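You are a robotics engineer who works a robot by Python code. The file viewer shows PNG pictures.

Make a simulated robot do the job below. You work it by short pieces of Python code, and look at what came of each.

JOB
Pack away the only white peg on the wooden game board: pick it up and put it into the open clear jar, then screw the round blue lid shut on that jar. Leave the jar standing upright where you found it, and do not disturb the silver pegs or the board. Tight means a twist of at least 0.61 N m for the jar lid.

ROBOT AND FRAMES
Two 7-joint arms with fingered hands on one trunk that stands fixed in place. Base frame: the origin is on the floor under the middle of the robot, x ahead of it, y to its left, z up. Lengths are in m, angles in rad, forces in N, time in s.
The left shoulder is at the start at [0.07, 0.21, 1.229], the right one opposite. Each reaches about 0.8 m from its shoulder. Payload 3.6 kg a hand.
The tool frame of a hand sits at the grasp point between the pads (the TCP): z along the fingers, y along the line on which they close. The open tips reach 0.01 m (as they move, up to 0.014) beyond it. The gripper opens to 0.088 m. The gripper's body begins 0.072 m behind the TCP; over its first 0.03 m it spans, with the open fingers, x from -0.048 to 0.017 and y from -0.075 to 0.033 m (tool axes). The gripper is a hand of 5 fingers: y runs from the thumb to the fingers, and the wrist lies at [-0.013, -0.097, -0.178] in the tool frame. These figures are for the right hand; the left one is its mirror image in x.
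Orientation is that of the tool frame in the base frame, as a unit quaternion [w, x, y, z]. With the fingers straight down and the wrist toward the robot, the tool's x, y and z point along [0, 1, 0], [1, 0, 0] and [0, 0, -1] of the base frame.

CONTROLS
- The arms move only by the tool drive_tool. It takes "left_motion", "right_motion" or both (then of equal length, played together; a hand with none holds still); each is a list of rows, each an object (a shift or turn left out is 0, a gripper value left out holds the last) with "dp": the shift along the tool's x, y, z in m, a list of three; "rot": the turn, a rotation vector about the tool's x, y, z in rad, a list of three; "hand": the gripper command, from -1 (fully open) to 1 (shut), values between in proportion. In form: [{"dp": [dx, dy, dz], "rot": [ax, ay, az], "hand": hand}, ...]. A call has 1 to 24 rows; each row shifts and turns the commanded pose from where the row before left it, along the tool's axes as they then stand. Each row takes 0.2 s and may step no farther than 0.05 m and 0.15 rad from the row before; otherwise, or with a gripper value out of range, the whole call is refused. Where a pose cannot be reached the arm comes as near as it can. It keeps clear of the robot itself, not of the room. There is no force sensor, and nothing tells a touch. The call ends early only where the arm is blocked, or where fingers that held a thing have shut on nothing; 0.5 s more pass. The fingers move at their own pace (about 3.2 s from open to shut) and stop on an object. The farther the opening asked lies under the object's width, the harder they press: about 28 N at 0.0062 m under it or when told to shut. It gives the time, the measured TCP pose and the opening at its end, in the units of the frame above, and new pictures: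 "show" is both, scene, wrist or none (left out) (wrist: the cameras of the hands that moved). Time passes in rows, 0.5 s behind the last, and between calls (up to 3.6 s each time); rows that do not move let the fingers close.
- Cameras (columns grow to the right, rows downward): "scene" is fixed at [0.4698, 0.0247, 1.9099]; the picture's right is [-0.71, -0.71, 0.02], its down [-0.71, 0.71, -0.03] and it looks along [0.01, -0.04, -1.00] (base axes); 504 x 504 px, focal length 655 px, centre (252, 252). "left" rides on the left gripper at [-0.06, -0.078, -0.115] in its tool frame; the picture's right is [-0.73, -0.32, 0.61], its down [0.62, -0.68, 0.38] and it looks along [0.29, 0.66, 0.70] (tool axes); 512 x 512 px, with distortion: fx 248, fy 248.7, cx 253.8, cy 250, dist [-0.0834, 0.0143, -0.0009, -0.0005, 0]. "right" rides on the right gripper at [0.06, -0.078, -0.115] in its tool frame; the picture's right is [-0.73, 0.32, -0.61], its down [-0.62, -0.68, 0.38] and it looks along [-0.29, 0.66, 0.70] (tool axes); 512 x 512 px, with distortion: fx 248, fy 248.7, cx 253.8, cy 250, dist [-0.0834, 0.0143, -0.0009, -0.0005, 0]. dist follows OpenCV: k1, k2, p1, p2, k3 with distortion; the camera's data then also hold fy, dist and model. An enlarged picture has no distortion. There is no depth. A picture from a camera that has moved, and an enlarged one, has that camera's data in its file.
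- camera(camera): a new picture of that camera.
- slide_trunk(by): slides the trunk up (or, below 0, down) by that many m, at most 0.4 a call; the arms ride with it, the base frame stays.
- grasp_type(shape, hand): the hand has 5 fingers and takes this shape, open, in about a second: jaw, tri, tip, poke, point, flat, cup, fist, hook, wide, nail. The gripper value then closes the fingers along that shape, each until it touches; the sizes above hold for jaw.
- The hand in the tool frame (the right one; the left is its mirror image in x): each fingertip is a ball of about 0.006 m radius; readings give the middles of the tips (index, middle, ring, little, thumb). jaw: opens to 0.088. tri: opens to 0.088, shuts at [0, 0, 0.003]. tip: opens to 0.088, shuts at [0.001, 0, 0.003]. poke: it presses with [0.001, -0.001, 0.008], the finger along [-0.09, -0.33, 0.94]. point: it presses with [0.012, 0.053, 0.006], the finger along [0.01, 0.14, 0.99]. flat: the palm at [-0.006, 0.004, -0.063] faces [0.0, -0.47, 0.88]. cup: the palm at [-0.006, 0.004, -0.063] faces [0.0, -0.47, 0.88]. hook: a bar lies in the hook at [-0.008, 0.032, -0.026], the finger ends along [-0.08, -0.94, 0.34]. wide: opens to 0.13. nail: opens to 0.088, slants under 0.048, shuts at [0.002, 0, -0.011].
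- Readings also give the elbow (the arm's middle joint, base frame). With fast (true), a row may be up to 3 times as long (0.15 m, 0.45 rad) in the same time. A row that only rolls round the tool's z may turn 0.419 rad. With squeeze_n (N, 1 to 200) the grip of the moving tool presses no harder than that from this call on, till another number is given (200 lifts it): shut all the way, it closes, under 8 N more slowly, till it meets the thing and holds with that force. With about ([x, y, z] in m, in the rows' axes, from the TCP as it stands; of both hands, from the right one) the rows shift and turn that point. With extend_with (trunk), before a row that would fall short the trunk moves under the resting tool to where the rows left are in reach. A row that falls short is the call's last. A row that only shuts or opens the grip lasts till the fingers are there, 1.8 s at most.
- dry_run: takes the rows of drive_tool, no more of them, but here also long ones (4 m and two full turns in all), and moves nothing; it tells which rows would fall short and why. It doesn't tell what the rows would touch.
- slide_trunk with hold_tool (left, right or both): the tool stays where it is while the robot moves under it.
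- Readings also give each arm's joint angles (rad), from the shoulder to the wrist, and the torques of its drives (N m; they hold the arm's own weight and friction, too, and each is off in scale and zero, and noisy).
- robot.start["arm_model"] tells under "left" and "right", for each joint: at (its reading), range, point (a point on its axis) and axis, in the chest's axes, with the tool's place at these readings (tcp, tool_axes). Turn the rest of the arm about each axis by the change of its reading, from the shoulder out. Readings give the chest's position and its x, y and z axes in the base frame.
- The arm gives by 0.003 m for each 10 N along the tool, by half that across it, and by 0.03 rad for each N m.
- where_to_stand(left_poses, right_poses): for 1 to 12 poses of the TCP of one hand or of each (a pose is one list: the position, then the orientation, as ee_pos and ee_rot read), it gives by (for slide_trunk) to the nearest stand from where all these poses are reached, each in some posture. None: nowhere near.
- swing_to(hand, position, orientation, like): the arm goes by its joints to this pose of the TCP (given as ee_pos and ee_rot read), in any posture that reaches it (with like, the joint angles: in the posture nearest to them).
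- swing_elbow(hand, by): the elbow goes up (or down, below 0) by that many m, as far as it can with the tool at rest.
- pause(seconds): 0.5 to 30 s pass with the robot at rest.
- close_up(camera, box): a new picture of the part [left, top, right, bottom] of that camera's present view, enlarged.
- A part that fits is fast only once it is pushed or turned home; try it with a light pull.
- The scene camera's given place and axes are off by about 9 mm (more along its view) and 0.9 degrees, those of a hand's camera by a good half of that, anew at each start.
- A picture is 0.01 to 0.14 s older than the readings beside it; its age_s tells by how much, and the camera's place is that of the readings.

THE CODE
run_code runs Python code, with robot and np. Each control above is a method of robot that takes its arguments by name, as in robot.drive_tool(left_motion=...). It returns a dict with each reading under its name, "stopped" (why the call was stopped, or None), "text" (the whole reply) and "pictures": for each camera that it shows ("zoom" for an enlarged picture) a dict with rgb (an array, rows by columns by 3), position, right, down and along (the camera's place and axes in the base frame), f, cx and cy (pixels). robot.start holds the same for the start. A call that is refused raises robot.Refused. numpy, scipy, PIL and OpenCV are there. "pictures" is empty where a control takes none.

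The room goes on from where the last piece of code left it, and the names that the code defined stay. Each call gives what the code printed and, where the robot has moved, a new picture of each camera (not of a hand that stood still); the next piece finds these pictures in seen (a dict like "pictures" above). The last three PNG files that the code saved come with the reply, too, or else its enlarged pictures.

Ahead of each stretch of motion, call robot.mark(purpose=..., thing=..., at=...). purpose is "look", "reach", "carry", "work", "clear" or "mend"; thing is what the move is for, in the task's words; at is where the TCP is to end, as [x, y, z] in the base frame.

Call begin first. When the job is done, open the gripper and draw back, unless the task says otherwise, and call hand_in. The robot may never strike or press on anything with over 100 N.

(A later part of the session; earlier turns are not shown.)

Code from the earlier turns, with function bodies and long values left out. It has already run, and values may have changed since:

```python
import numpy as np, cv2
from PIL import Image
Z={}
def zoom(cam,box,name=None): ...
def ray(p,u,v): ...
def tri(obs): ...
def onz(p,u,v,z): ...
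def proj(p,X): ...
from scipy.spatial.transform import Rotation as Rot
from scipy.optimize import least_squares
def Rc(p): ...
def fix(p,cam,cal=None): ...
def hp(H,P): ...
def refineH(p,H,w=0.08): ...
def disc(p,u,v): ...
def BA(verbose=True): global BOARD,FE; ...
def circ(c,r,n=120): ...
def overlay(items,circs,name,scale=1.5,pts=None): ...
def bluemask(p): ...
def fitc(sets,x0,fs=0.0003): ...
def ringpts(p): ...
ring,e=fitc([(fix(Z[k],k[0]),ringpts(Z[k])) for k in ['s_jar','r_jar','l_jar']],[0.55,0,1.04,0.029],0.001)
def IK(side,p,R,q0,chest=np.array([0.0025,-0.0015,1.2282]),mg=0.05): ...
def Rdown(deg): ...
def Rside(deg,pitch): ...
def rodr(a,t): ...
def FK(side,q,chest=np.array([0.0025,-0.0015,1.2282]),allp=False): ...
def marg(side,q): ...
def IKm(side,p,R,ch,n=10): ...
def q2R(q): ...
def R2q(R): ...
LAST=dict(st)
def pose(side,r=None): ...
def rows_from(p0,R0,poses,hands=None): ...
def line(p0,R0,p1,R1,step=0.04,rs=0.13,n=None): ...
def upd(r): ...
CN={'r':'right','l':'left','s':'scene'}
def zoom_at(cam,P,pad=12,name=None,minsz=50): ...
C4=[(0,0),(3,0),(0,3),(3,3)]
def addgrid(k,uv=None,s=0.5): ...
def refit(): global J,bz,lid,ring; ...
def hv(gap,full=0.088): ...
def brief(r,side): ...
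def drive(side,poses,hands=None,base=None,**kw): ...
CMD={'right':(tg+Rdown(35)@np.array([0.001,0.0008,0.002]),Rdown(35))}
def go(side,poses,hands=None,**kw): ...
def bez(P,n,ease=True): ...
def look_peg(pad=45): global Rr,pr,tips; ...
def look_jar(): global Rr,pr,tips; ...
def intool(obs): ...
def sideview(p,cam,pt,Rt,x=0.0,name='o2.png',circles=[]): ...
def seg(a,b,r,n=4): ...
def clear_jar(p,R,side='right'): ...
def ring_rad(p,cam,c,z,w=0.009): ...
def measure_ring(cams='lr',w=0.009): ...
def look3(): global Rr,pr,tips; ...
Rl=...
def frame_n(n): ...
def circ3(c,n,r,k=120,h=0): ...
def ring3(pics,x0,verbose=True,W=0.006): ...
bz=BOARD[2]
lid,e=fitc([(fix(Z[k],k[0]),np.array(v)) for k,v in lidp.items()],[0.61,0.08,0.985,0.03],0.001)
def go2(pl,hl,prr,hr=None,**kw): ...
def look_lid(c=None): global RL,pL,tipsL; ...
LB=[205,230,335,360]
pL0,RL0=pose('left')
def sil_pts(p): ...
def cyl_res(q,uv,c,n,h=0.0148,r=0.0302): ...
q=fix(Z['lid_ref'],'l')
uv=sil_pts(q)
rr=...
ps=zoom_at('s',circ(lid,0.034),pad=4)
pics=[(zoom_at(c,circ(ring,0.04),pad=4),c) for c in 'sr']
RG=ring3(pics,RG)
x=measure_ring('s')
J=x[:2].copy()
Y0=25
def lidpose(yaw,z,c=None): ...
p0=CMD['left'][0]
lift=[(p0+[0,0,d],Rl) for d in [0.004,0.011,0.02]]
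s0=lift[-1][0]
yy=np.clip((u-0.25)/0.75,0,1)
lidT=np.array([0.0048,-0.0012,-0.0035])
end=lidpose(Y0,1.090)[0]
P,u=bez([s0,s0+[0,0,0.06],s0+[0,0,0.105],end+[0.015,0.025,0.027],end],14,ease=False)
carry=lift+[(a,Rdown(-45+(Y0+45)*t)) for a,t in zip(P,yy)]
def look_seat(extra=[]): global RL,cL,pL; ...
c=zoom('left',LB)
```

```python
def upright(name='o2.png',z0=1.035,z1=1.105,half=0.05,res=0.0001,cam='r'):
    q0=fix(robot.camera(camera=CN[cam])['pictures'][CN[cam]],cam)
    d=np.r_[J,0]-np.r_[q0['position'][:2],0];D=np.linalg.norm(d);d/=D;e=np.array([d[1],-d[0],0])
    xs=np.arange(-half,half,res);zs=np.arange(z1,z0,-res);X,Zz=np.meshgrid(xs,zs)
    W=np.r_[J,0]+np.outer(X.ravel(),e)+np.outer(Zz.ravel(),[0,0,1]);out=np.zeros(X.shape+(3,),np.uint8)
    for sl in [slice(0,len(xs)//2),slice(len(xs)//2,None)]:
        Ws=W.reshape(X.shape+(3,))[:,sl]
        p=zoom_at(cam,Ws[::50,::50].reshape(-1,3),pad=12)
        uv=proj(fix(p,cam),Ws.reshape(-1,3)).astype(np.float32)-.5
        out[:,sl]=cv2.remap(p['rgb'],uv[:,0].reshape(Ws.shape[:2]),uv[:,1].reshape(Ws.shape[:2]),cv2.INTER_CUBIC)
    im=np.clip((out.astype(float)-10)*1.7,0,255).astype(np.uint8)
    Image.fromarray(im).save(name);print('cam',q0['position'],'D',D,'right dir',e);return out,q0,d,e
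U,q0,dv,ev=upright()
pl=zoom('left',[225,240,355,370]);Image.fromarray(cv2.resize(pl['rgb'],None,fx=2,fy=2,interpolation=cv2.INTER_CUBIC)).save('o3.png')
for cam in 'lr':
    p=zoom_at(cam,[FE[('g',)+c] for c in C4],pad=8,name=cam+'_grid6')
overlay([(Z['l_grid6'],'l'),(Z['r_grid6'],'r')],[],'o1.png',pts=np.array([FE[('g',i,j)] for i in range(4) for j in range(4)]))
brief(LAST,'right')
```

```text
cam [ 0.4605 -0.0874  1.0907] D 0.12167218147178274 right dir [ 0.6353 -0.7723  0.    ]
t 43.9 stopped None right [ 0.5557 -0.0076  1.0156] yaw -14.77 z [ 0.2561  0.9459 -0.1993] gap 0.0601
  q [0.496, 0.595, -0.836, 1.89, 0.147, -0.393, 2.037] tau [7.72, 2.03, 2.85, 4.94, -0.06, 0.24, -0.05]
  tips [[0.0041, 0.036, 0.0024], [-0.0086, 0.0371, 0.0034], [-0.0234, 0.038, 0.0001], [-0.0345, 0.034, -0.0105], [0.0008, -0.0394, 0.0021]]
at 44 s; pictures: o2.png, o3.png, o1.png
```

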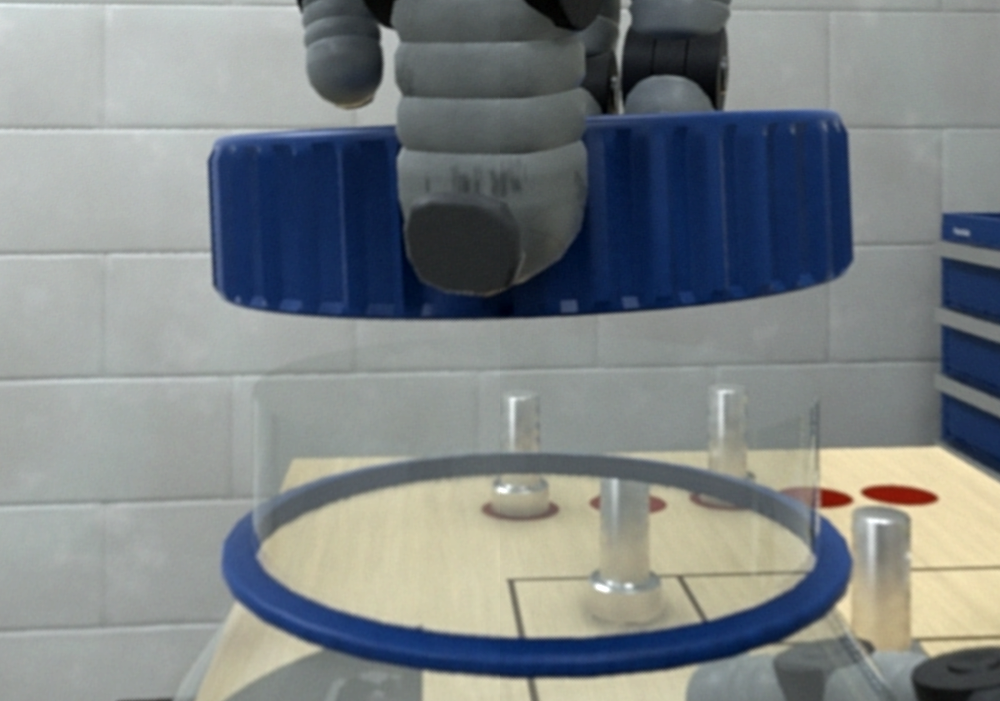

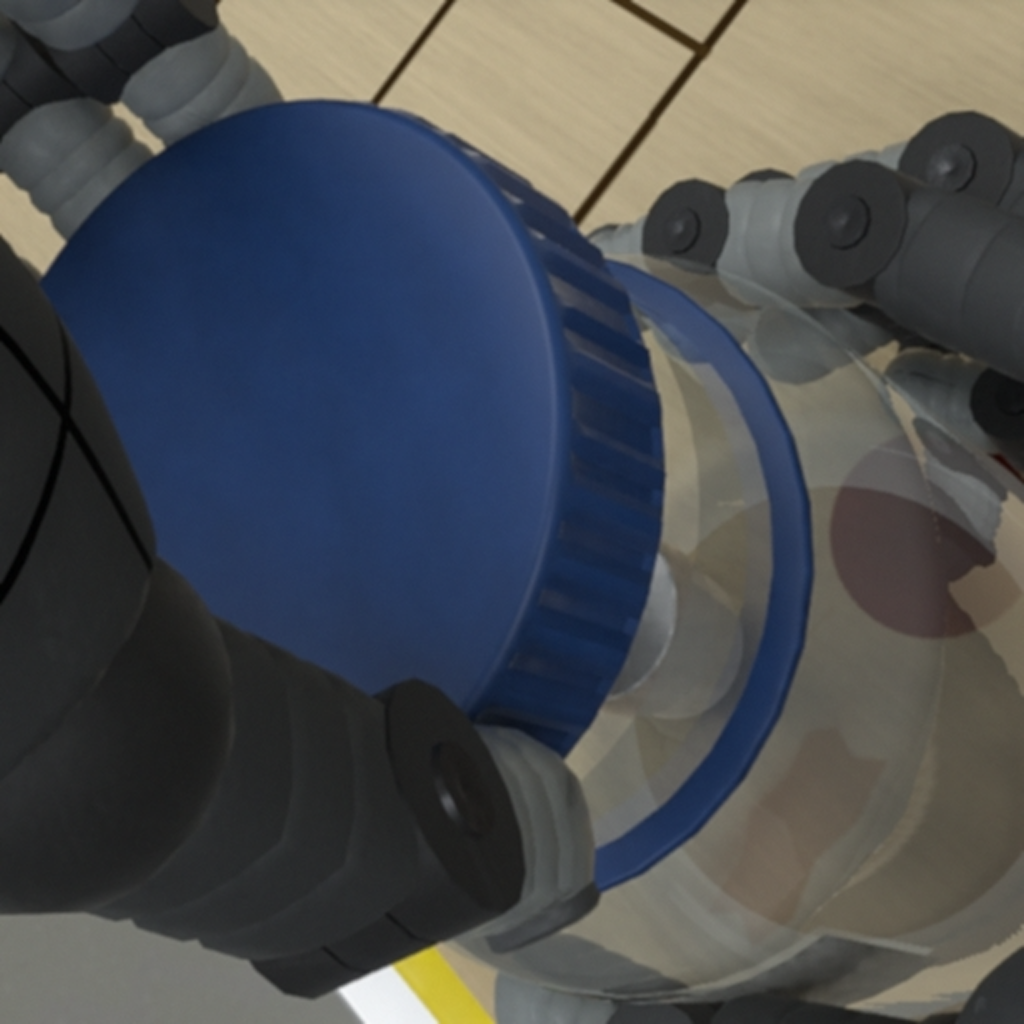

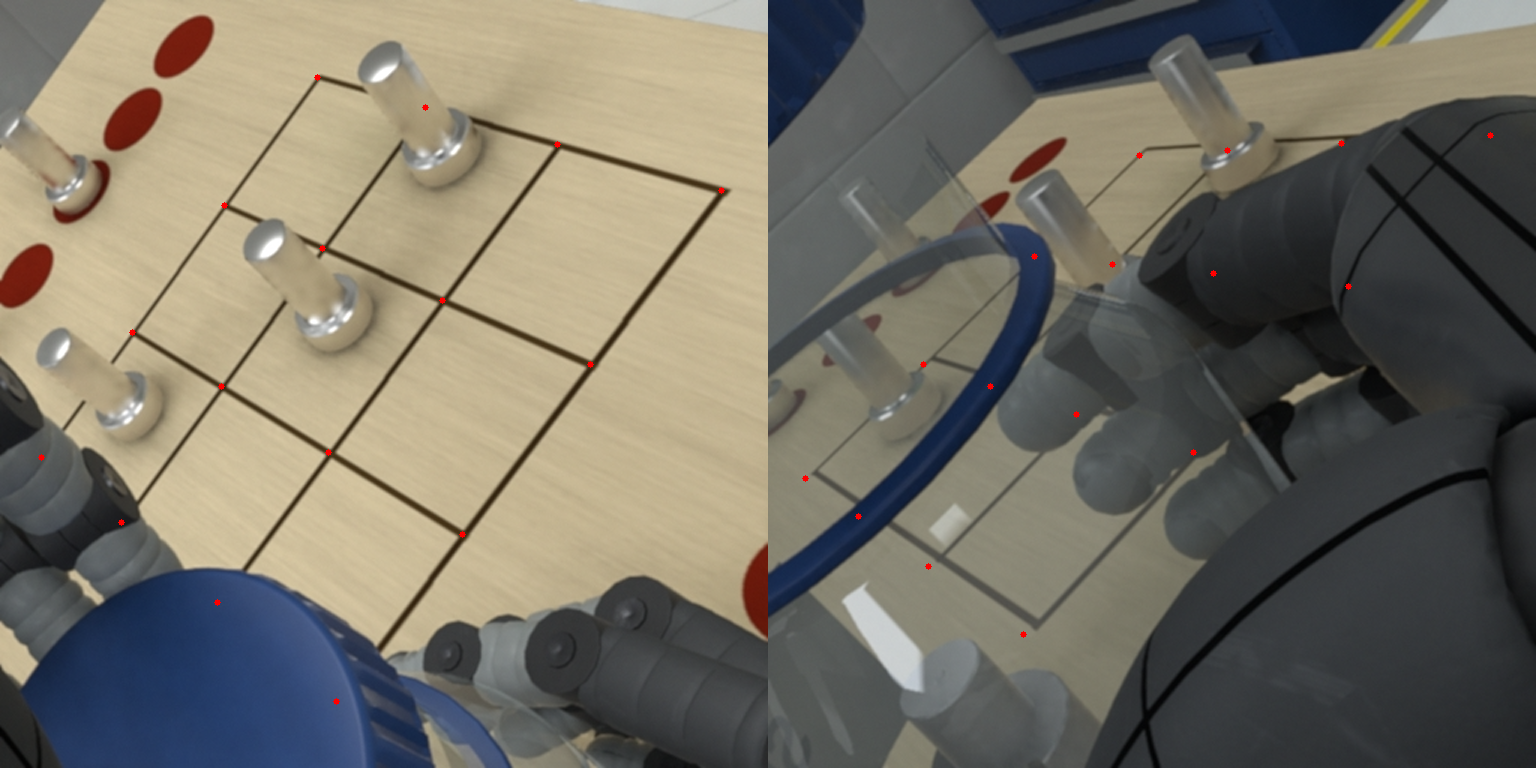

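```python
q=fix(pl,'l')
nl=np.array([0,0,1.])-np.radians(2.0)*ev-np.radians(0.8)*dv
uv=sil_pts(q)
top=np.array([(47,275),(100,205),(180,140),(260,108),(330,100),(400,113)])/2
bot=np.array([(652,370),(662,430),(664,480),(657,560),(638,630),(612,692),(572,750)])/2
def cres(q,uv,c,n,r,h=0):
    e1,e2,n=frame_n(n);c=c+h*n;out=[]
    for u,v in uv:
        o,d=ray(q,u,v);X=o+d*((c-o)@n)/(d@n);out.append(np.linalg.norm(X-c)-r)
    return np.array(out)
zt=ring[2]+0.0414
rr=least_squares(lambda x:np.r_[cres(q,top,np.r_[x,zt],nl,0.030),cres(q,bot,np.r_[x,zt],nl,0.0306,-0.0145)],J,x_scale=0.001);print('lid top',rr.x,rr.fun)
lb=np.r_[rr.x,zt]-0.015*nl;print('lid bottom centre',lb)
mid=np.array([(650,295),(700,335),(755,415),(783,490),(792,560),(783,635),(752,710),(718,775),(672,825),(620,860)])/2
r2=least_squares(lambda x:cres(q,mid,np.r_[x,ring[2]],[0,0,1],0.0288),J,x_scale=0.001);print('ring',r2.x,r2.fun)
off=np.r_[r2.x-lb[:2],0];print('needed shift',off,'lateral',off@ev,'depth',off@dv)
print('lid in tool',RL.T@(np.r_[rr.x,zt]-pL))
```

```text
lid top [ 0.5526 -0.0104] [-0.0013 -0.0008 -0.0003 -0.      0.0004  0.0007 -0.0001 -0.0002 -0.0003 -0.0003 -0.0004 -0.0004 -0.0007]
lid bottom centre [ 0.5531 -0.0107  1.0792]
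ring [ 0.5538 -0.0106] [ 0.0001 -0.0001 -0.0003  0.      0.0002  0.0002 -0.0003  0.0001  0.0001 -0.0001]
needed shift [0.0007 0.0001 0.    ] lateral 0.0003775866284486903 depth 0.0005907748307382219
lid in tool [ 0.0053 -0.0048 -0.0041]
at 44 s; pictures: none, as the robot has not moved
```

```python
lidT=np.array([0.0048,-0.0023,-0.0035])
p0,R0=CMD['left'];cb0=p0+R0@(lidT+[0,0,0.012])
wv=np.cross(nl,[0,0,1])*0.85
AX=cb0[:2]+[0.0006,-0.0002]
poses=[]
for t,dz in [(0.5,0.003),(1,0.007),(1,0.011),(1,0.0145),(1,0.017),(1,0.019)]:
    Q=Rot.from_rotvec(wv*t).as_matrix();c=np.r_[cb0[:2]+(AX-cb0[:2])*t,cb0[2]-dz]
    poses.append((c+Q@(p0-cb0),Q@R0))
d=robot.dry_run(left_motion=rows_from(p0,R0,poses))['text'];print(d,AX);assert d.startswith('every')
r=go('left',poses);brief(r,'right');print('cmd',CMD['left'][0])
U,_,_,_=upright()
```

```text
every row is in reach
left fingertips at the last pose, as now bent (base frame): [[0.588, -0.006, 1.067], [0.584, 0.008, 1.068], [0.573, 0.018, 1.071], [0.568, 0.03, 1.081], [0.525, -0.031, 1.069]] [ 0.5541 -0.0107]
t 45.5 stopped None left [ 0.5577 -0.0151  1.0698] yaw 25.02 z [-0.0281  0.0155 -0.9995] gap 0.0545
  q [2.063, 0.04, -2.122, 1.522, 1.491, -1.286, 1.88] tau [14.35, 1.19, 4.94, -1.66, -0.29, -0.12, -0.02]
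  tips [[-0.0044, 0.0299, 0.003], [0.009, 0.0325, 0.0032], [0.0227, 0.0276, 0.0002], [0.0359, 0.0273, -0.0105], [0.0002, -0.037, 0.003]]
t 45.5 stopped None right [ 0.556  -0.0073  1.0161] yaw -14.71 z [ 0.2554  0.9463 -0.1983] gap 0.0601
  q [0.496, 0.597, -0.836, 1.892, 0.148, -0.394, 2.037] tau [7.08, 1.92, 2.95, 4.0, -0.21, 0.12, -0.1]
  tips [[0.0041, 0.036, 0.0024], [-0.0086, 0.0371, 0.0034], [-0.0234, 0.038, 0.0001], [-0.0345, 0.034, -0.0105], [0.0008, -0.0394, 0.0021]]
cmd [ 0.5585 -0.0143  1.0708]
cam [ 0.4596 -0.0879  1.0911] D 0.12269164926302523 right dir [ 0.6342 -0.7732  0.    ]
at 45 s; pictures: scene, left, o2.png
```

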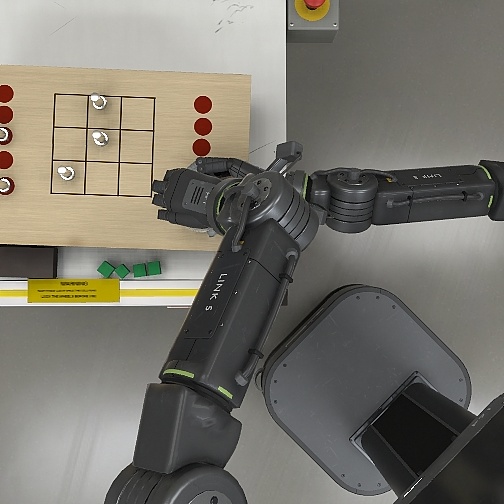

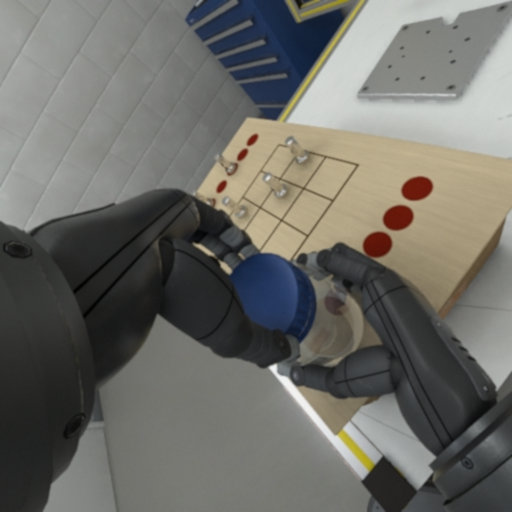

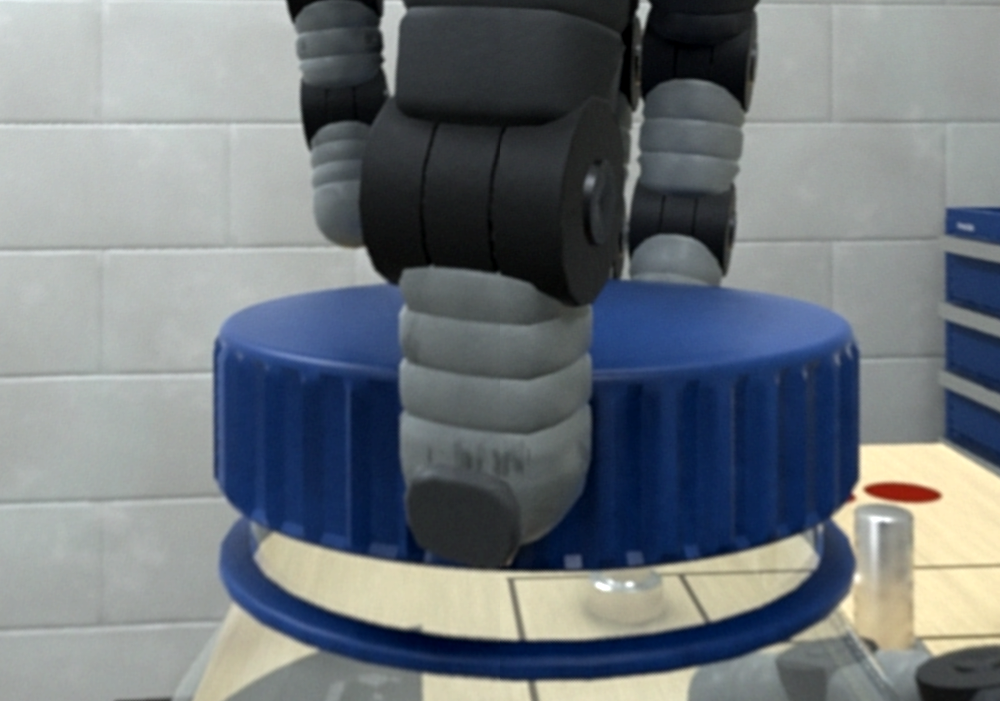

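```python
def gapinfo(U):
    m=(U[...,2].astype(float)>U[...,0]*1.25)&(U[...,2].astype(int)>U[...,0].astype(int)+10)
    for x in [330,400,540,620,700,760]:
        col=m[:,x-3:x+4].mean(1)>0.5;e=np.nonzero(np.diff(col.astype(int)))[0];print(x,e)
gapinfo(U)
p0,R0=CMD['left']
r=go('left',[(p0-[0,0,d],R0) for d in [0.0015,0.003]]);brief(r,'right');print('cmd',CMD['left'][0])
U,_,_,_=upright();gapinfo(U)
```

```text
330 [289 547 612 653]
400 [287 312 320 321 338 365 392 418 437 441 453 559 630 668]
540 [538 568 641 678]
620 [278 567 637 674]
700 [283 557 625 664]
760 [292 544 607 647]
t 46.3 stopped None left [ 0.559  -0.0149  1.0706] yaw 25.18 z [-0.0281  0.0155 -0.9995] gap 0.0545
  q [2.059, 0.038, -2.122, 1.518, 1.487, -1.285, 1.88] tau [12.59, 1.43, 4.17, -1.81, -0.06, 0.08, -0.09]
  tips [[-0.0044, 0.0299, 0.003], [0.009, 0.0325, 0.0032], [0.0227, 0.0276, 0.0002], [0.0359, 0.0273, -0.0105], [0.0002, -0.037, 0.003]]
t 46.3 stopped None right [ 0.5559 -0.0076  1.0158] yaw -14.84 z [ 0.2571  0.9458 -0.1985] gap 0.0601
  q [0.496, 0.597, -0.836, 1.89, 0.15, -0.396, 2.037] tau [7.73, 2.17, 2.62, 4.8, -0.11, 0.24, -0.09]
  tips [[0.0041, 0.036, 0.0024], [-0.0086, 0.0371, 0.0034], [-0.0234, 0.038, 0.0001], [-0.0358, 0.0335, -0.0098], [0.0008, -0.0394, 0.0021]]
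cmd [ 0.5585 -0.0143  1.0678]
cam [ 0.4598 -0.087   1.0906] D 0.12197549202754429 right dir [ 0.6306 -0.7761  0.    ]
330 [294 553 617 658]
400 [312 323 370 375 488 564 635 673]
540 [550 573 644 681]
620 [285 571 640 677]
700 [289 560 626 667]
760 [299 546 608 648]
at 46 s; pictures: scene, o2.png
```

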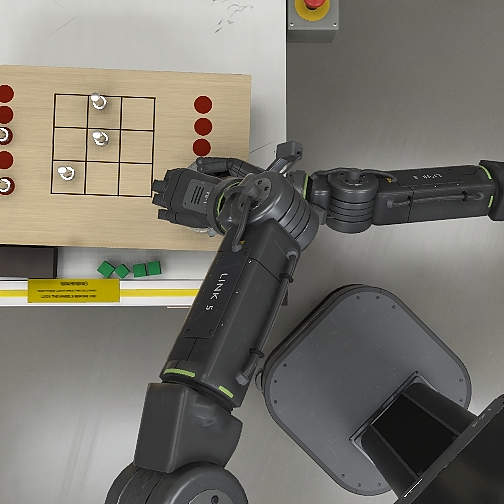

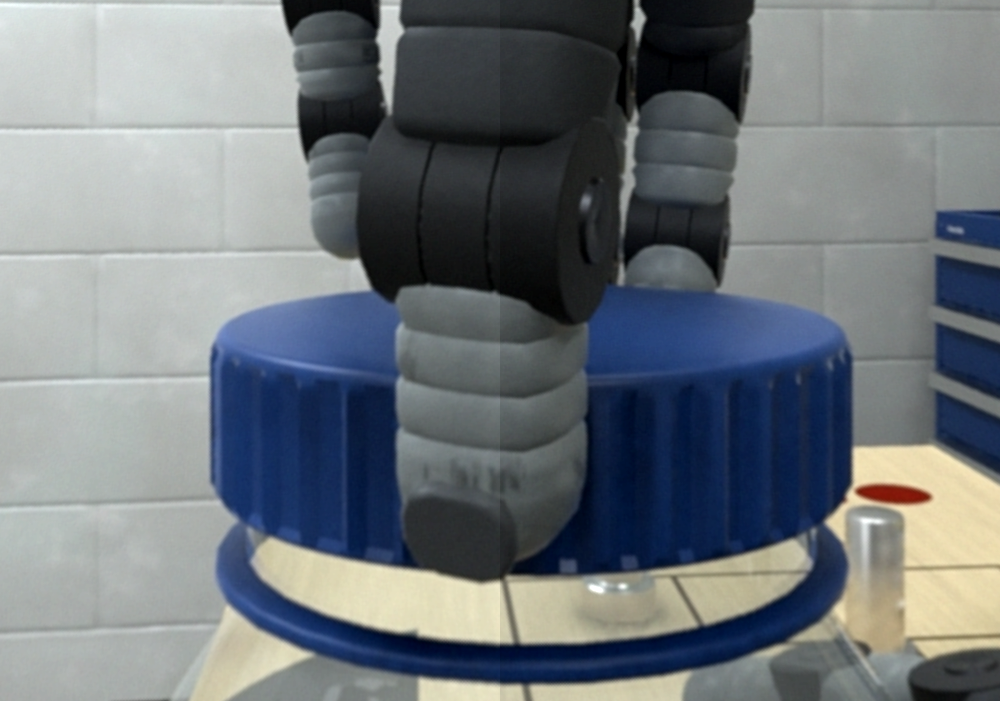

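```python
def turn_poses(deg,n=None,pitch=0.003,ax=None,base=None):
    p0,R0=base or CMD['left'];ax=np.r_[AX if ax is None else ax,0]
    n=n or int(np.ceil(abs(np.radians(deg))/0.145+1))
    wts=np.ones(n)
    if n>2: wts[0]=wts[-1]=0.5
    out=[]
    for t in np.cumsum(wts)/wts.sum():
        Q=Rot.from_rotvec([0,0,-np.radians(deg)*t]).as_matrix()
        out.append((ax+Q@(p0-ax)-[0,0,pitch*deg*t/360],Q@R0))
    return out
Z['jar_before']=zoom('right',[150,240,290,380])
poses=turn_poses(135)
d=robot.dry_run(left_motion=rows_from(*CMD['left'],poses))['text'];print(d);assert d.startswith('every')
robot.mark(purpose='work',thing='round blue lid',at=poses[-1][0].tolist())
r=go('left',poses,squeeze_n=18);brief(r,'right');print('cmd',CMD['left'][0])
U,_,_,_=upright();gapinfo(U)
def jarcmp():
    c=zoom('right',[150,240,290,380]);Image.fromarray(np.hstack([Z['jar_before']['rgb'],c['rgb']])).save('o3.png');return c
jarcmp();
```

```text
every row is in reach
left fingertips at the last pose, as now bent (base frame): [[0.534, -0.038, 1.063], [0.546, -0.045, 1.063], [0.561, -0.045, 1.067], [0.573, -0.049, 1.077], [0.561, 0.023, 1.064]]
t 50.5 stopped None left [ 0.5475 -0.0111  1.0688] yaw -109.8 z [ 0.0296  0.007  -0.9995] gap 0.0523
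  q [1.644, 0.305, -1.625, 1.162, 2.204, -1.255, -1.164] tau [15.64, -0.36, 5.11, 0.15, 0.02, -0.2, -0.07]
  tips [[-0.0048, 0.0286, 0.0028], [0.0088, 0.0312, 0.0029], [0.0224, 0.0266, -0.0008], [0.0353, 0.0263, -0.0097], [0.0006, -0.0364, 0.0027]]
t 50.5 stopped None right [ 0.5559 -0.0072  1.0159] yaw -14.77 z [ 0.2561  0.9459 -0.1993] gap 0.06
  q [0.496, 0.597, -0.834, 1.895, 0.148, -0.401, 2.037] tau [7.29, 2.33, 2.7, 3.88, -0.09, 0.13, -0.09]
  tips [[0.0041, 0.036, 0.0024], [-0.0086, 0.0371, 0.0034], [-0.0234, 0.038, 0.0001], [-0.0354, 0.0336, -0.0103], [0.0008, -0.0394, 0.0021]]
cmd [ 0.5486 -0.0113  1.0667]
cam [ 0.4589 -0.087   1.0915] D 0.12268867220101763 right dir [ 0.627 -0.779  0.   ]
330 [296 568 613 654]
400 [293 581 628 670]
540 [287 589 641 678]
620 [638 673]
700 [624 663]
760 [609 644]
at 51 s; pictures: scene, left, o2.png, o3.png
```

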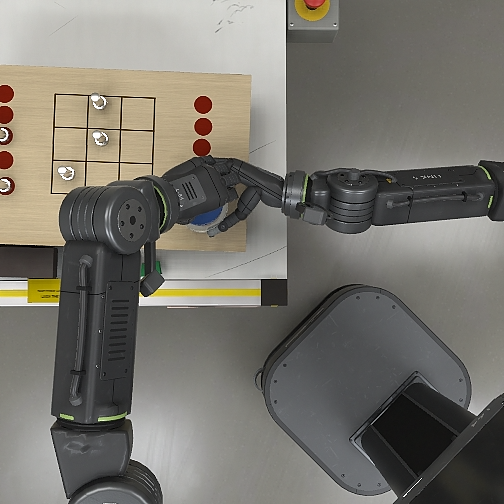

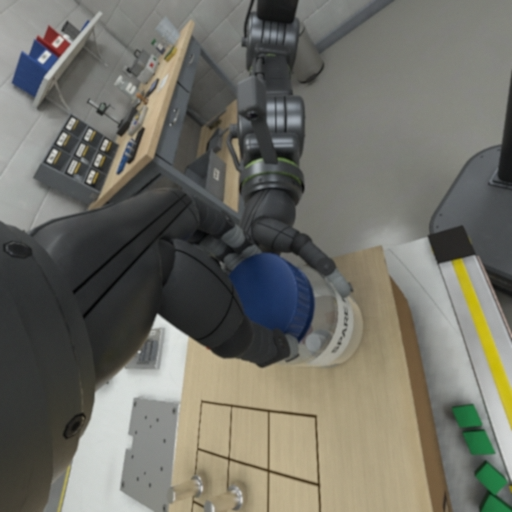

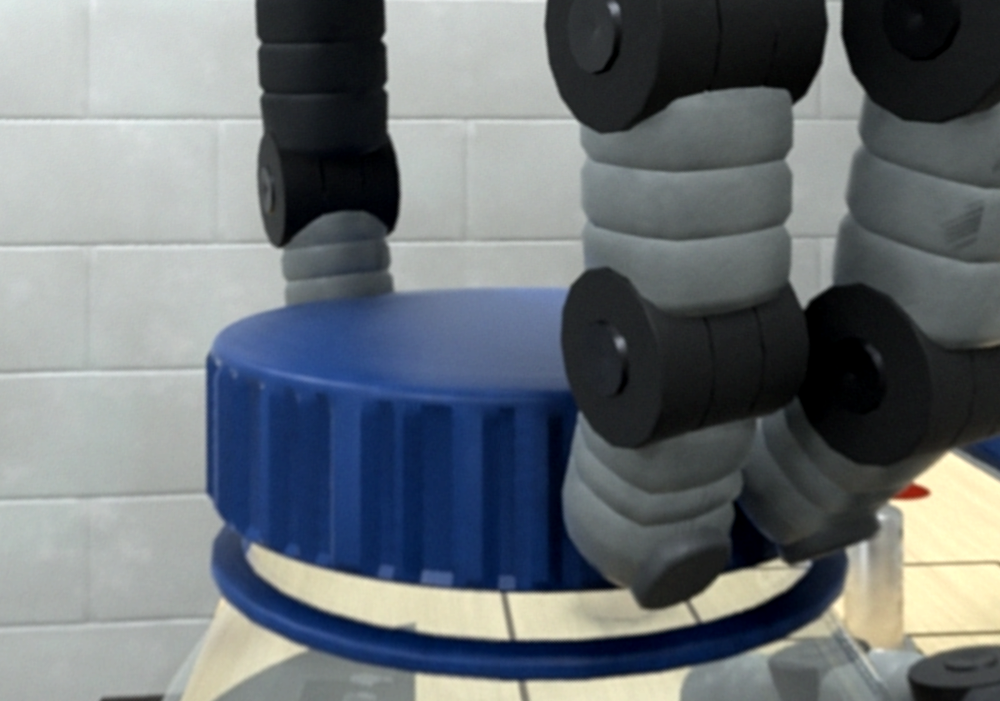

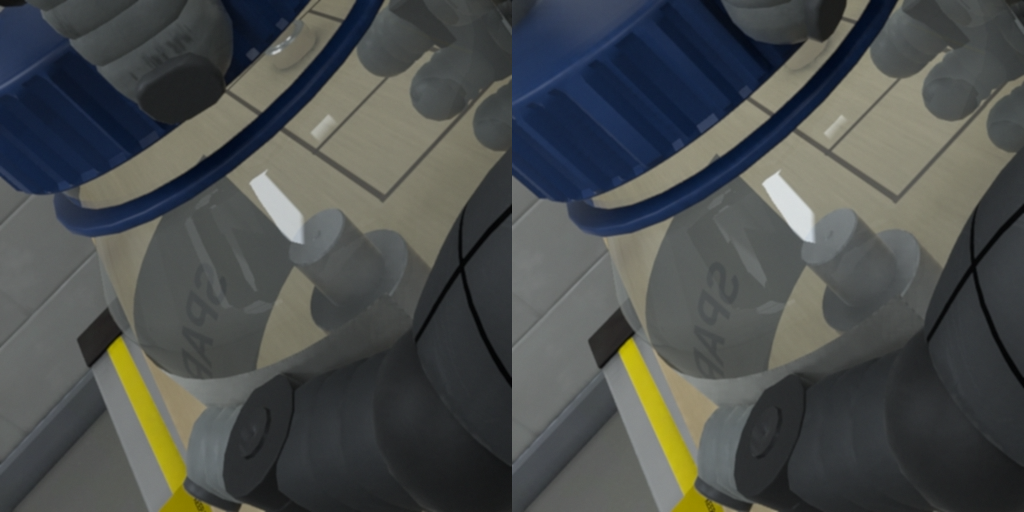

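```python
AX=np.array([0.5543,-0.0104])
def regrip(yaw_from,yaw_to,z,sq=18):
    c0=CMD['left'];a=lidpose(yaw_from,z,AX)
    n=int(np.ceil(np.radians(abs(yaw_to-yaw_from))/0.3))+1
    back=turn_poses(yaw_from-yaw_to,n=n,pitch=0,base=a)
    poses=[c0,a]+back
    rows=rows_from(*c0,poses,[hv(0.078)]+[None]*(len(poses)-1))
    rows[0]={'hand':hv(0.078)}
    for x in rows[2:]: x['rot'][0]=x['rot'][1]=0.0
    rows.append({'hand':1})
    d=robot.dry_run(left_motion=rows)['text'];print(d);assert d.startswith('every')
    robot.mark(purpose='work',thing='round blue lid',at=poses[-1][0].tolist())
    r=upd(robot.drive_tool(left_motion=rows,squeeze_n=sq));brief(r,'left');brief(r,'right')
    CMD['left']=poses[-1] if not r['stopped'] else pose('left');print('cmd',CMD['left'][0]);return r
r=regrip(-110,25,1.0675)
U,_,_,_=upright();gapinfo(U);jarcmp();
```

```text
every row is in reach
left fingertips at the last pose, as now bent (base frame): [[0.587, -0.006, 1.064], [0.583, 0.007, 1.064], [0.572, 0.018, 1.067], [0.567, 0.03, 1.077], [0.525, -0.028, 1.064]]
t 56.4 stopped None left [ 0.558  -0.0147  1.0679] yaw 25.07 z [-0.0044  0.0005 -1.    ] gap 0.0541
  q [2.044, 0.065, -2.103, 1.555, 1.431, -1.292, 1.918] tau [14.72, 2.9, 4.21, -2.49, -0.86, -0.35, 0.05]
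  tips [[-0.0049, 0.0311, 0.0037], [0.0094, 0.0314, 0.0029], [0.0227, 0.0272, -0.0002], [0.0357, 0.0265, -0.0101], [0.0, -0.0359, 0.0034]]
t 56.4 stopped None right [ 0.5564 -0.0072  1.0161] yaw -14.54 z [ 0.2523  0.9469 -0.1994] gap 0.06
  q [0.501, 0.597, -0.84, 1.888, 0.152, -0.396, 2.037] tau [7.15, 1.94, 2.46, 3.83, -0.16, 0.13, -0.14]
  tips [[0.0041, 0.036, 0.0024], [-0.0086, 0.0371, 0.0034], [-0.0234, 0.038, 0.0001], [-0.0358, 0.0343, -0.0105], [0.0008, -0.0394, 0.0021]]
cmd [ 0.5584 -0.0138  1.0675]
cam [ 0.4601 -0.0865  1.091 ] D 0.1214191085690446 right dir [ 0.6293 -0.7772  0.    ]
330 [303 569 615 655]
400 [630 669]
540 [571 588 641 677]
620 [293 586 636 673]
700 [300 575 621 662]
760 [310 559 601 642]
at 56 s; pictures: scene, left, o2.png, o3.png
```

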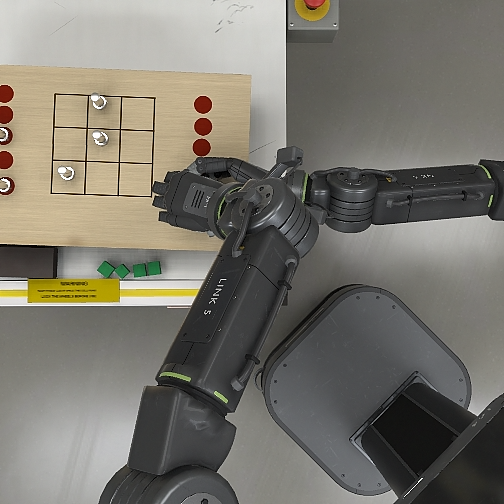

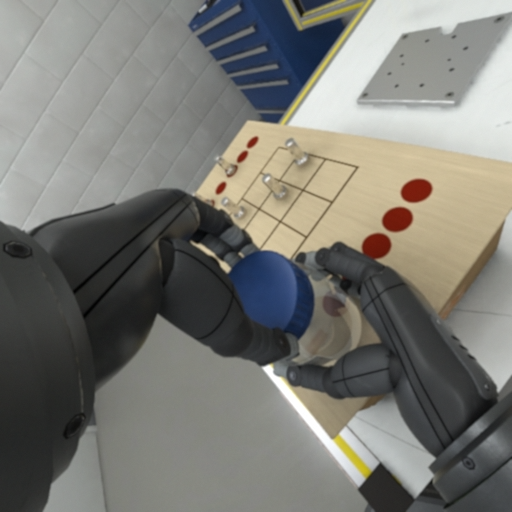

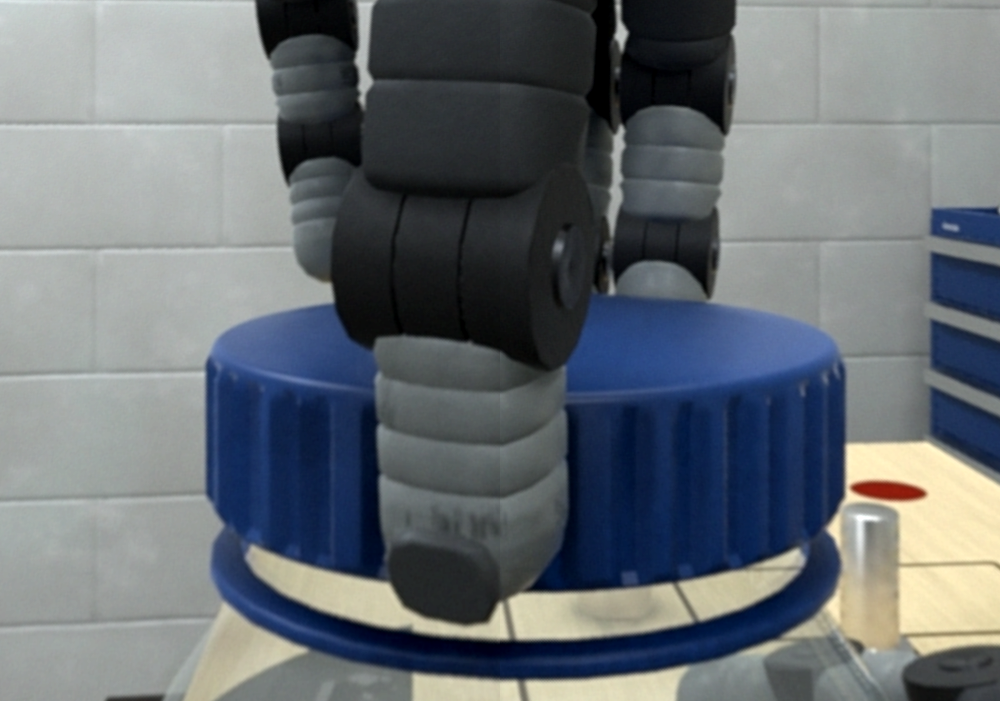

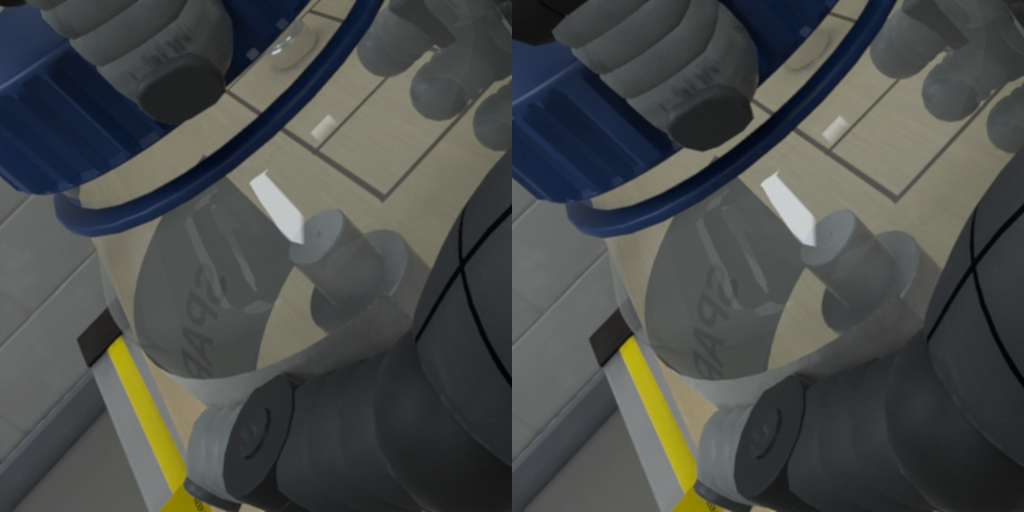

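```python
LOG=[]
def turn(deg,sq=None,n=None,pitch=0.0038,show=True):
    poses=turn_poses(deg,n=n,pitch=pitch)
    d=robot.dry_run(left_motion=rows_from(*CMD['left'],poses))['text'];assert d.startswith('every'),d
    robot.mark(purpose='work',thing='round blue lid',at=poses[-1][0].tolist())
    r=go('left',poses,**({'squeeze_n':sq} if sq else {}));brief(r,'right')
    R=CMD['left'][1];print('cmd',CMD['left'][0],'yaw',np.degrees(np.arctan2(R[1,1],R[0,1])))
    LOG.append(dict(LAST));return r
r=turn(135,n=13)
U,_,_,_=upright();gapinfo(U);jarcmp();
```

```text
t 59.6 stopped None left [ 0.5502 -0.0111  1.068 ] yaw -109.23 z [-0.0056  0.003  -1.    ] gap 0.051
  q [1.609, 0.291, -1.588, 1.117, 2.19, -1.295, -1.161] tau [16.58, -0.78, 6.65, 0.78, 0.58, -0.62, -0.45]
  tips [[-0.0036, 0.0315, 0.0036], [0.0095, 0.032, 0.0031], [0.0239, 0.0258, 0.0003], [0.0357, 0.0265, -0.0101], [-0.0045, -0.0338, 0.0027]]
t 59.6 stopped None right [ 0.5563 -0.008   1.0155] yaw -15.7 z [ 0.2714  0.9416 -0.1993] gap 0.0614
  q [0.476, 0.581, -0.819, 1.894, 0.124, -0.41, 2.039] tau [6.98, 1.6, 3.04, 4.06, -0.15, 0.16, -0.08]
  tips [[0.0054, 0.0362, 0.0034], [-0.01, 0.0363, 0.0046], [-0.0234, 0.038, 0.0001], [-0.0358, 0.0343, -0.0105], [0.0011, -0.0406, 0.0023]]
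cmd [ 0.549  -0.0109  1.0661] yaw -110.0
cam [ 0.4582 -0.0859  1.0901] D 0.12257754579155872 right dir [ 0.6187 -0.7856  0.    ]
330 [324 601 631 672]
400 [319 615 645 687]
540 [311 622 657 693]
620 [581 617 653 688]
700 [638 678]
760 [620 657]
at 60 s; pictures: scene, left, o2.png, o3.png
```

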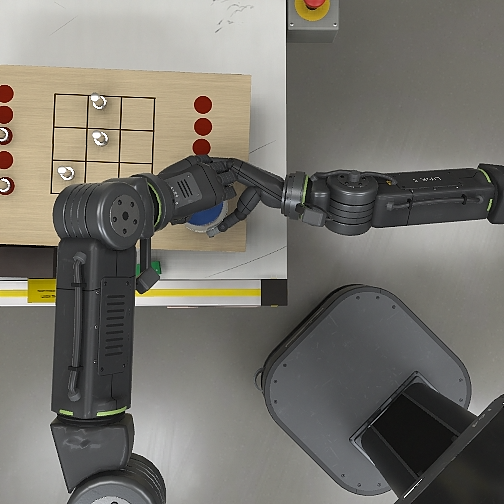

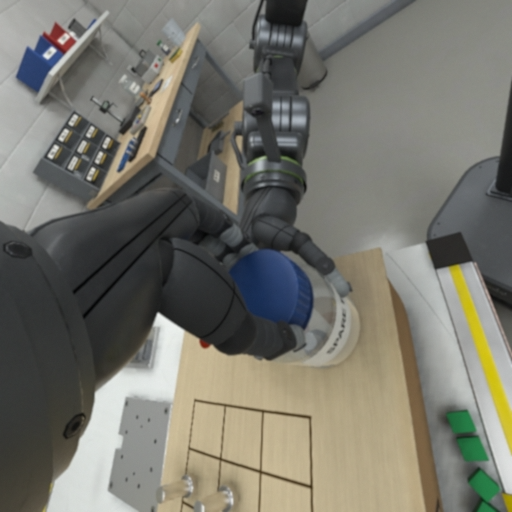

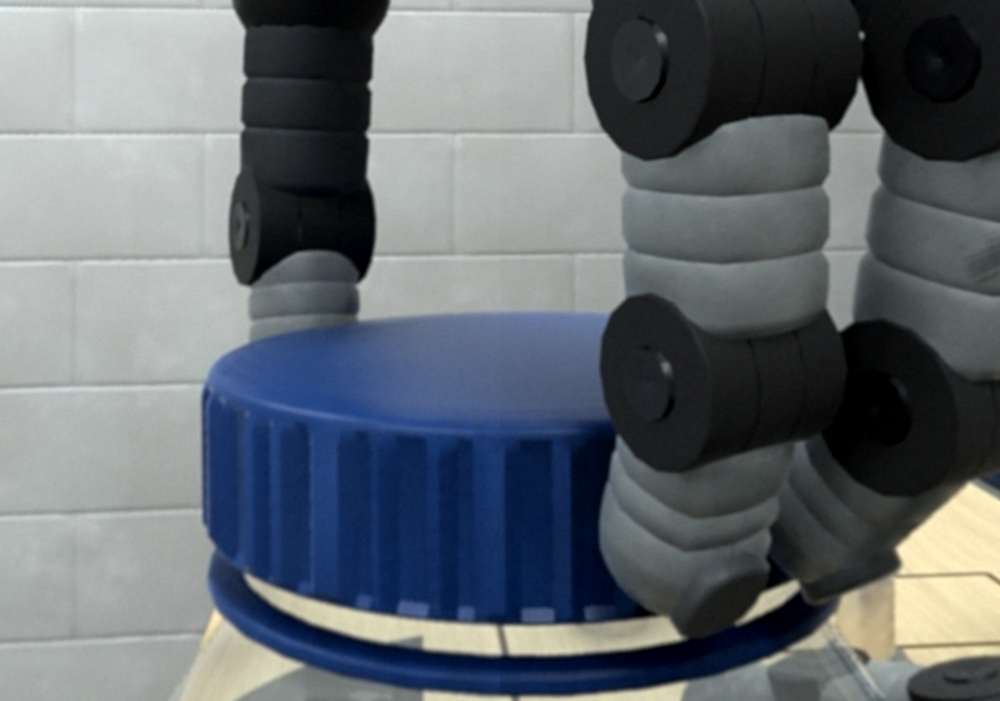

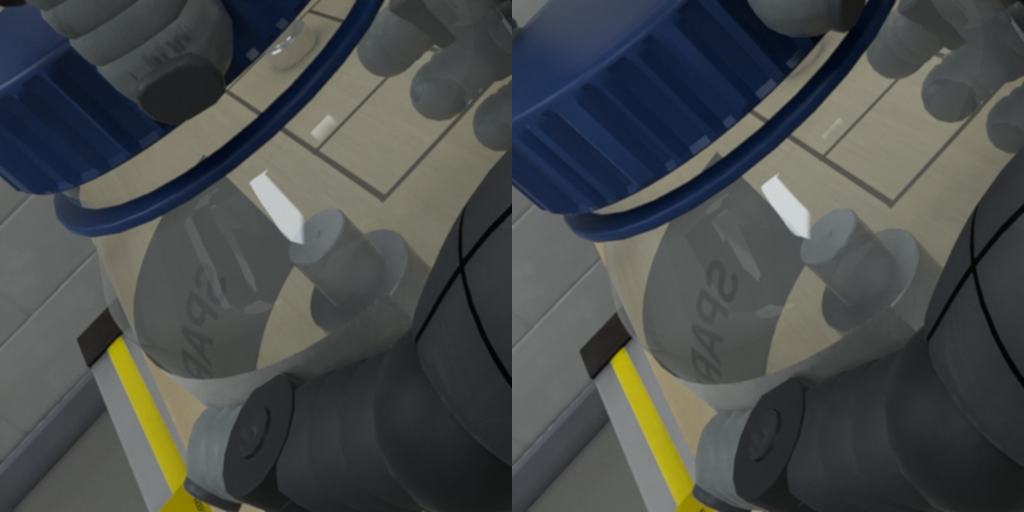

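```python
def wrench(side,q,dt):
    pos,R,P,A=FK(side,np.array(q),np.array(LAST['chest position']),True)
    c=np.r_[AX,1.063];Jm=np.hstack([np.cross(A,c-P),A]);s=np.array([.35,.35,.25,.35,.07,.07,.06])
    W=Jm/s[:,None];Wp=np.vstack([W,np.diag(1/np.array([8,8,8,.3,.3,5]))])
    w=np.linalg.lstsq(Wp,np.r_[np.array(dt)/s,np.zeros(6)],rcond=None)[0];return w,np.sqrt(np.diag(np.linalg.inv(Wp.T@Wp)))[5]
print(wrench('left',LAST['left_joint angles'],np.array(LAST['left_joint torques'])-[15.64,-0.36,5.11,0.15,0.02,-0.2,-0.07]))
print(wrench('right',LAST['right_joint angles'],np.array(LAST['right_joint torques'])-[7.2,2.1,2.6,3.86,-0.12,0.13,-0.11]))
def fkyaw(side,q):
    R=FK(side,np.array(q))[1];return np.degrees(np.arctan2(R[1,1],R[0,1]))
for q in [[0.496,0.595,-0.836,1.89,0.147,-0.393,2.037],[0.496,0.597,-0.834,1.895,0.148,-0.401,2.037],[0.501,0.597,-0.84,1.888,0.152,-0.396,2.037],LAST['right_joint angles']]: print('right yaw',fkyaw('right',q))
for q in [[1.644,0.305,-1.625,1.162,2.204,-1.255,-1.164],LAST['left_joint angles']]: print('left yaw',fkyaw('left',q))
print(robot.dry_run(left_motion=rows_from(*CMD['left'],turn_poses(30,n=11)))['text'])
```

```text
(array([-1.0687,  0.6358,  3.3916, -0.1825,  0.11  , -0.5803]), np.float64(0.1500271499880555))
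(array([-0.6071,  0.433 ,  0.4655,  0.0688, -0.0379, -0.3421]), np.float64(0.31466563802719727))
right yaw -14.64471566587303
right yaw -14.832854535614143
right yaw -14.649717057954476
right yaw -15.65172229227347
left yaw -109.830596202216
left yaw -109.28398911578128
left hand would fall short: row 8 (row 8: joint 5, 6 at its end (1 is at the shoulder); short by 0.002 m and 0.052 rad; no clear posture reaches the last pose from here; it does with the tool turned by [-0.017, -0.262, 0.0] rad about the base axes; with extend_with the robot looks for a place from which the rows are in reach)
left fingertips at the last pose, as now bent (base frame): [[0.523, -0.025, 1.063], [0.531, -0.036, 1.063], [0.545, -0.043, 1.066], [0.552, -0.053, 1.076], [0.572, 0.018, 1.063]]
at 60 s; pictures: scene
```

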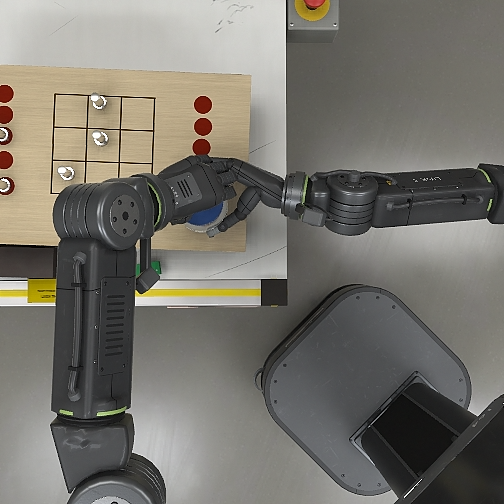

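```python
U_prev=U.copy()
r=turn(9,sq=28,n=4)
def torq():
    print('left wrench',wrench('left',LAST['left_joint angles'],np.array(LAST['left_joint torques'])-[15.64,-0.36,5.11,0.15,0.02,-0.2,-0.07]))
    R=CMD['left'][1];cy=np.degrees(np.arctan2(R[1,1],R[0,1]))
    print('by right yield',np.radians(-14.71-fkyaw('right',LAST['right_joint angles']))/0.03,'by left yield',np.radians(fkyaw('left',LAST['left_joint angles'])-cy)/0.03)
torq()
U,_,_,_=upright();gapinfo(U);jarcmp();
```

```text
t 60.8 stopped None left [ 0.5505 -0.0097  1.0665] yaw -117.43 z [-0.0054  0.0034 -1.    ] gap 0.0461
  q [1.648, 0.232, -1.66, 1.007, 2.3, -1.384, -1.347] tau [17.84, -0.3, 5.38, 0.32, 0.32, -0.8, -0.71]
  tips [[-0.0057, 0.0313, 0.0025], [0.0095, 0.032, 0.0031], [0.0233, 0.0265, -0.0003], [0.0357, 0.0265, -0.0101], [-0.0041, -0.0332, 0.0028]]
t 60.8 stopped None right [ 0.5566 -0.0081  1.0154] yaw -16.11 z [ 0.2785  0.9393 -0.2002] gap 0.0618
  q [0.473, 0.576, -0.812, 1.901, 0.117, -0.424, 2.042] tau [6.84, 1.93, 2.98, 4.47, -0.13, 0.29, -0.13]
  tips [[0.005, 0.0361, 0.003], [-0.01, 0.0363, 0.0046], [-0.0231, 0.0372, -0.0003], [-0.0358, 0.0343, -0.0105], [0.0011, -0.0406, 0.0023]]
cmd [ 0.549  -0.0101  1.066 ] yaw -119.0
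left wrench (array([ 0.3113,  1.7425,  3.4526, -0.1575,  0.1347, -0.8423]), np.float64(0.14853653367787548))
by right yield 0.8197679935833194 by left yield 0.8475354386724753
cam [ 0.4592 -0.0847  1.0903] D 0.12104183984205207 right dir [ 0.6163 -0.7875  0.    ]
330 [320 588 616 656]
400 [314 602 634 673]
540 [560 610 646 681]
620 [643 676]
700 [522 596 630 667]
760 [327 356 613 646]
at 61 s; pictures: scene, left, o2.png, o3.png
```

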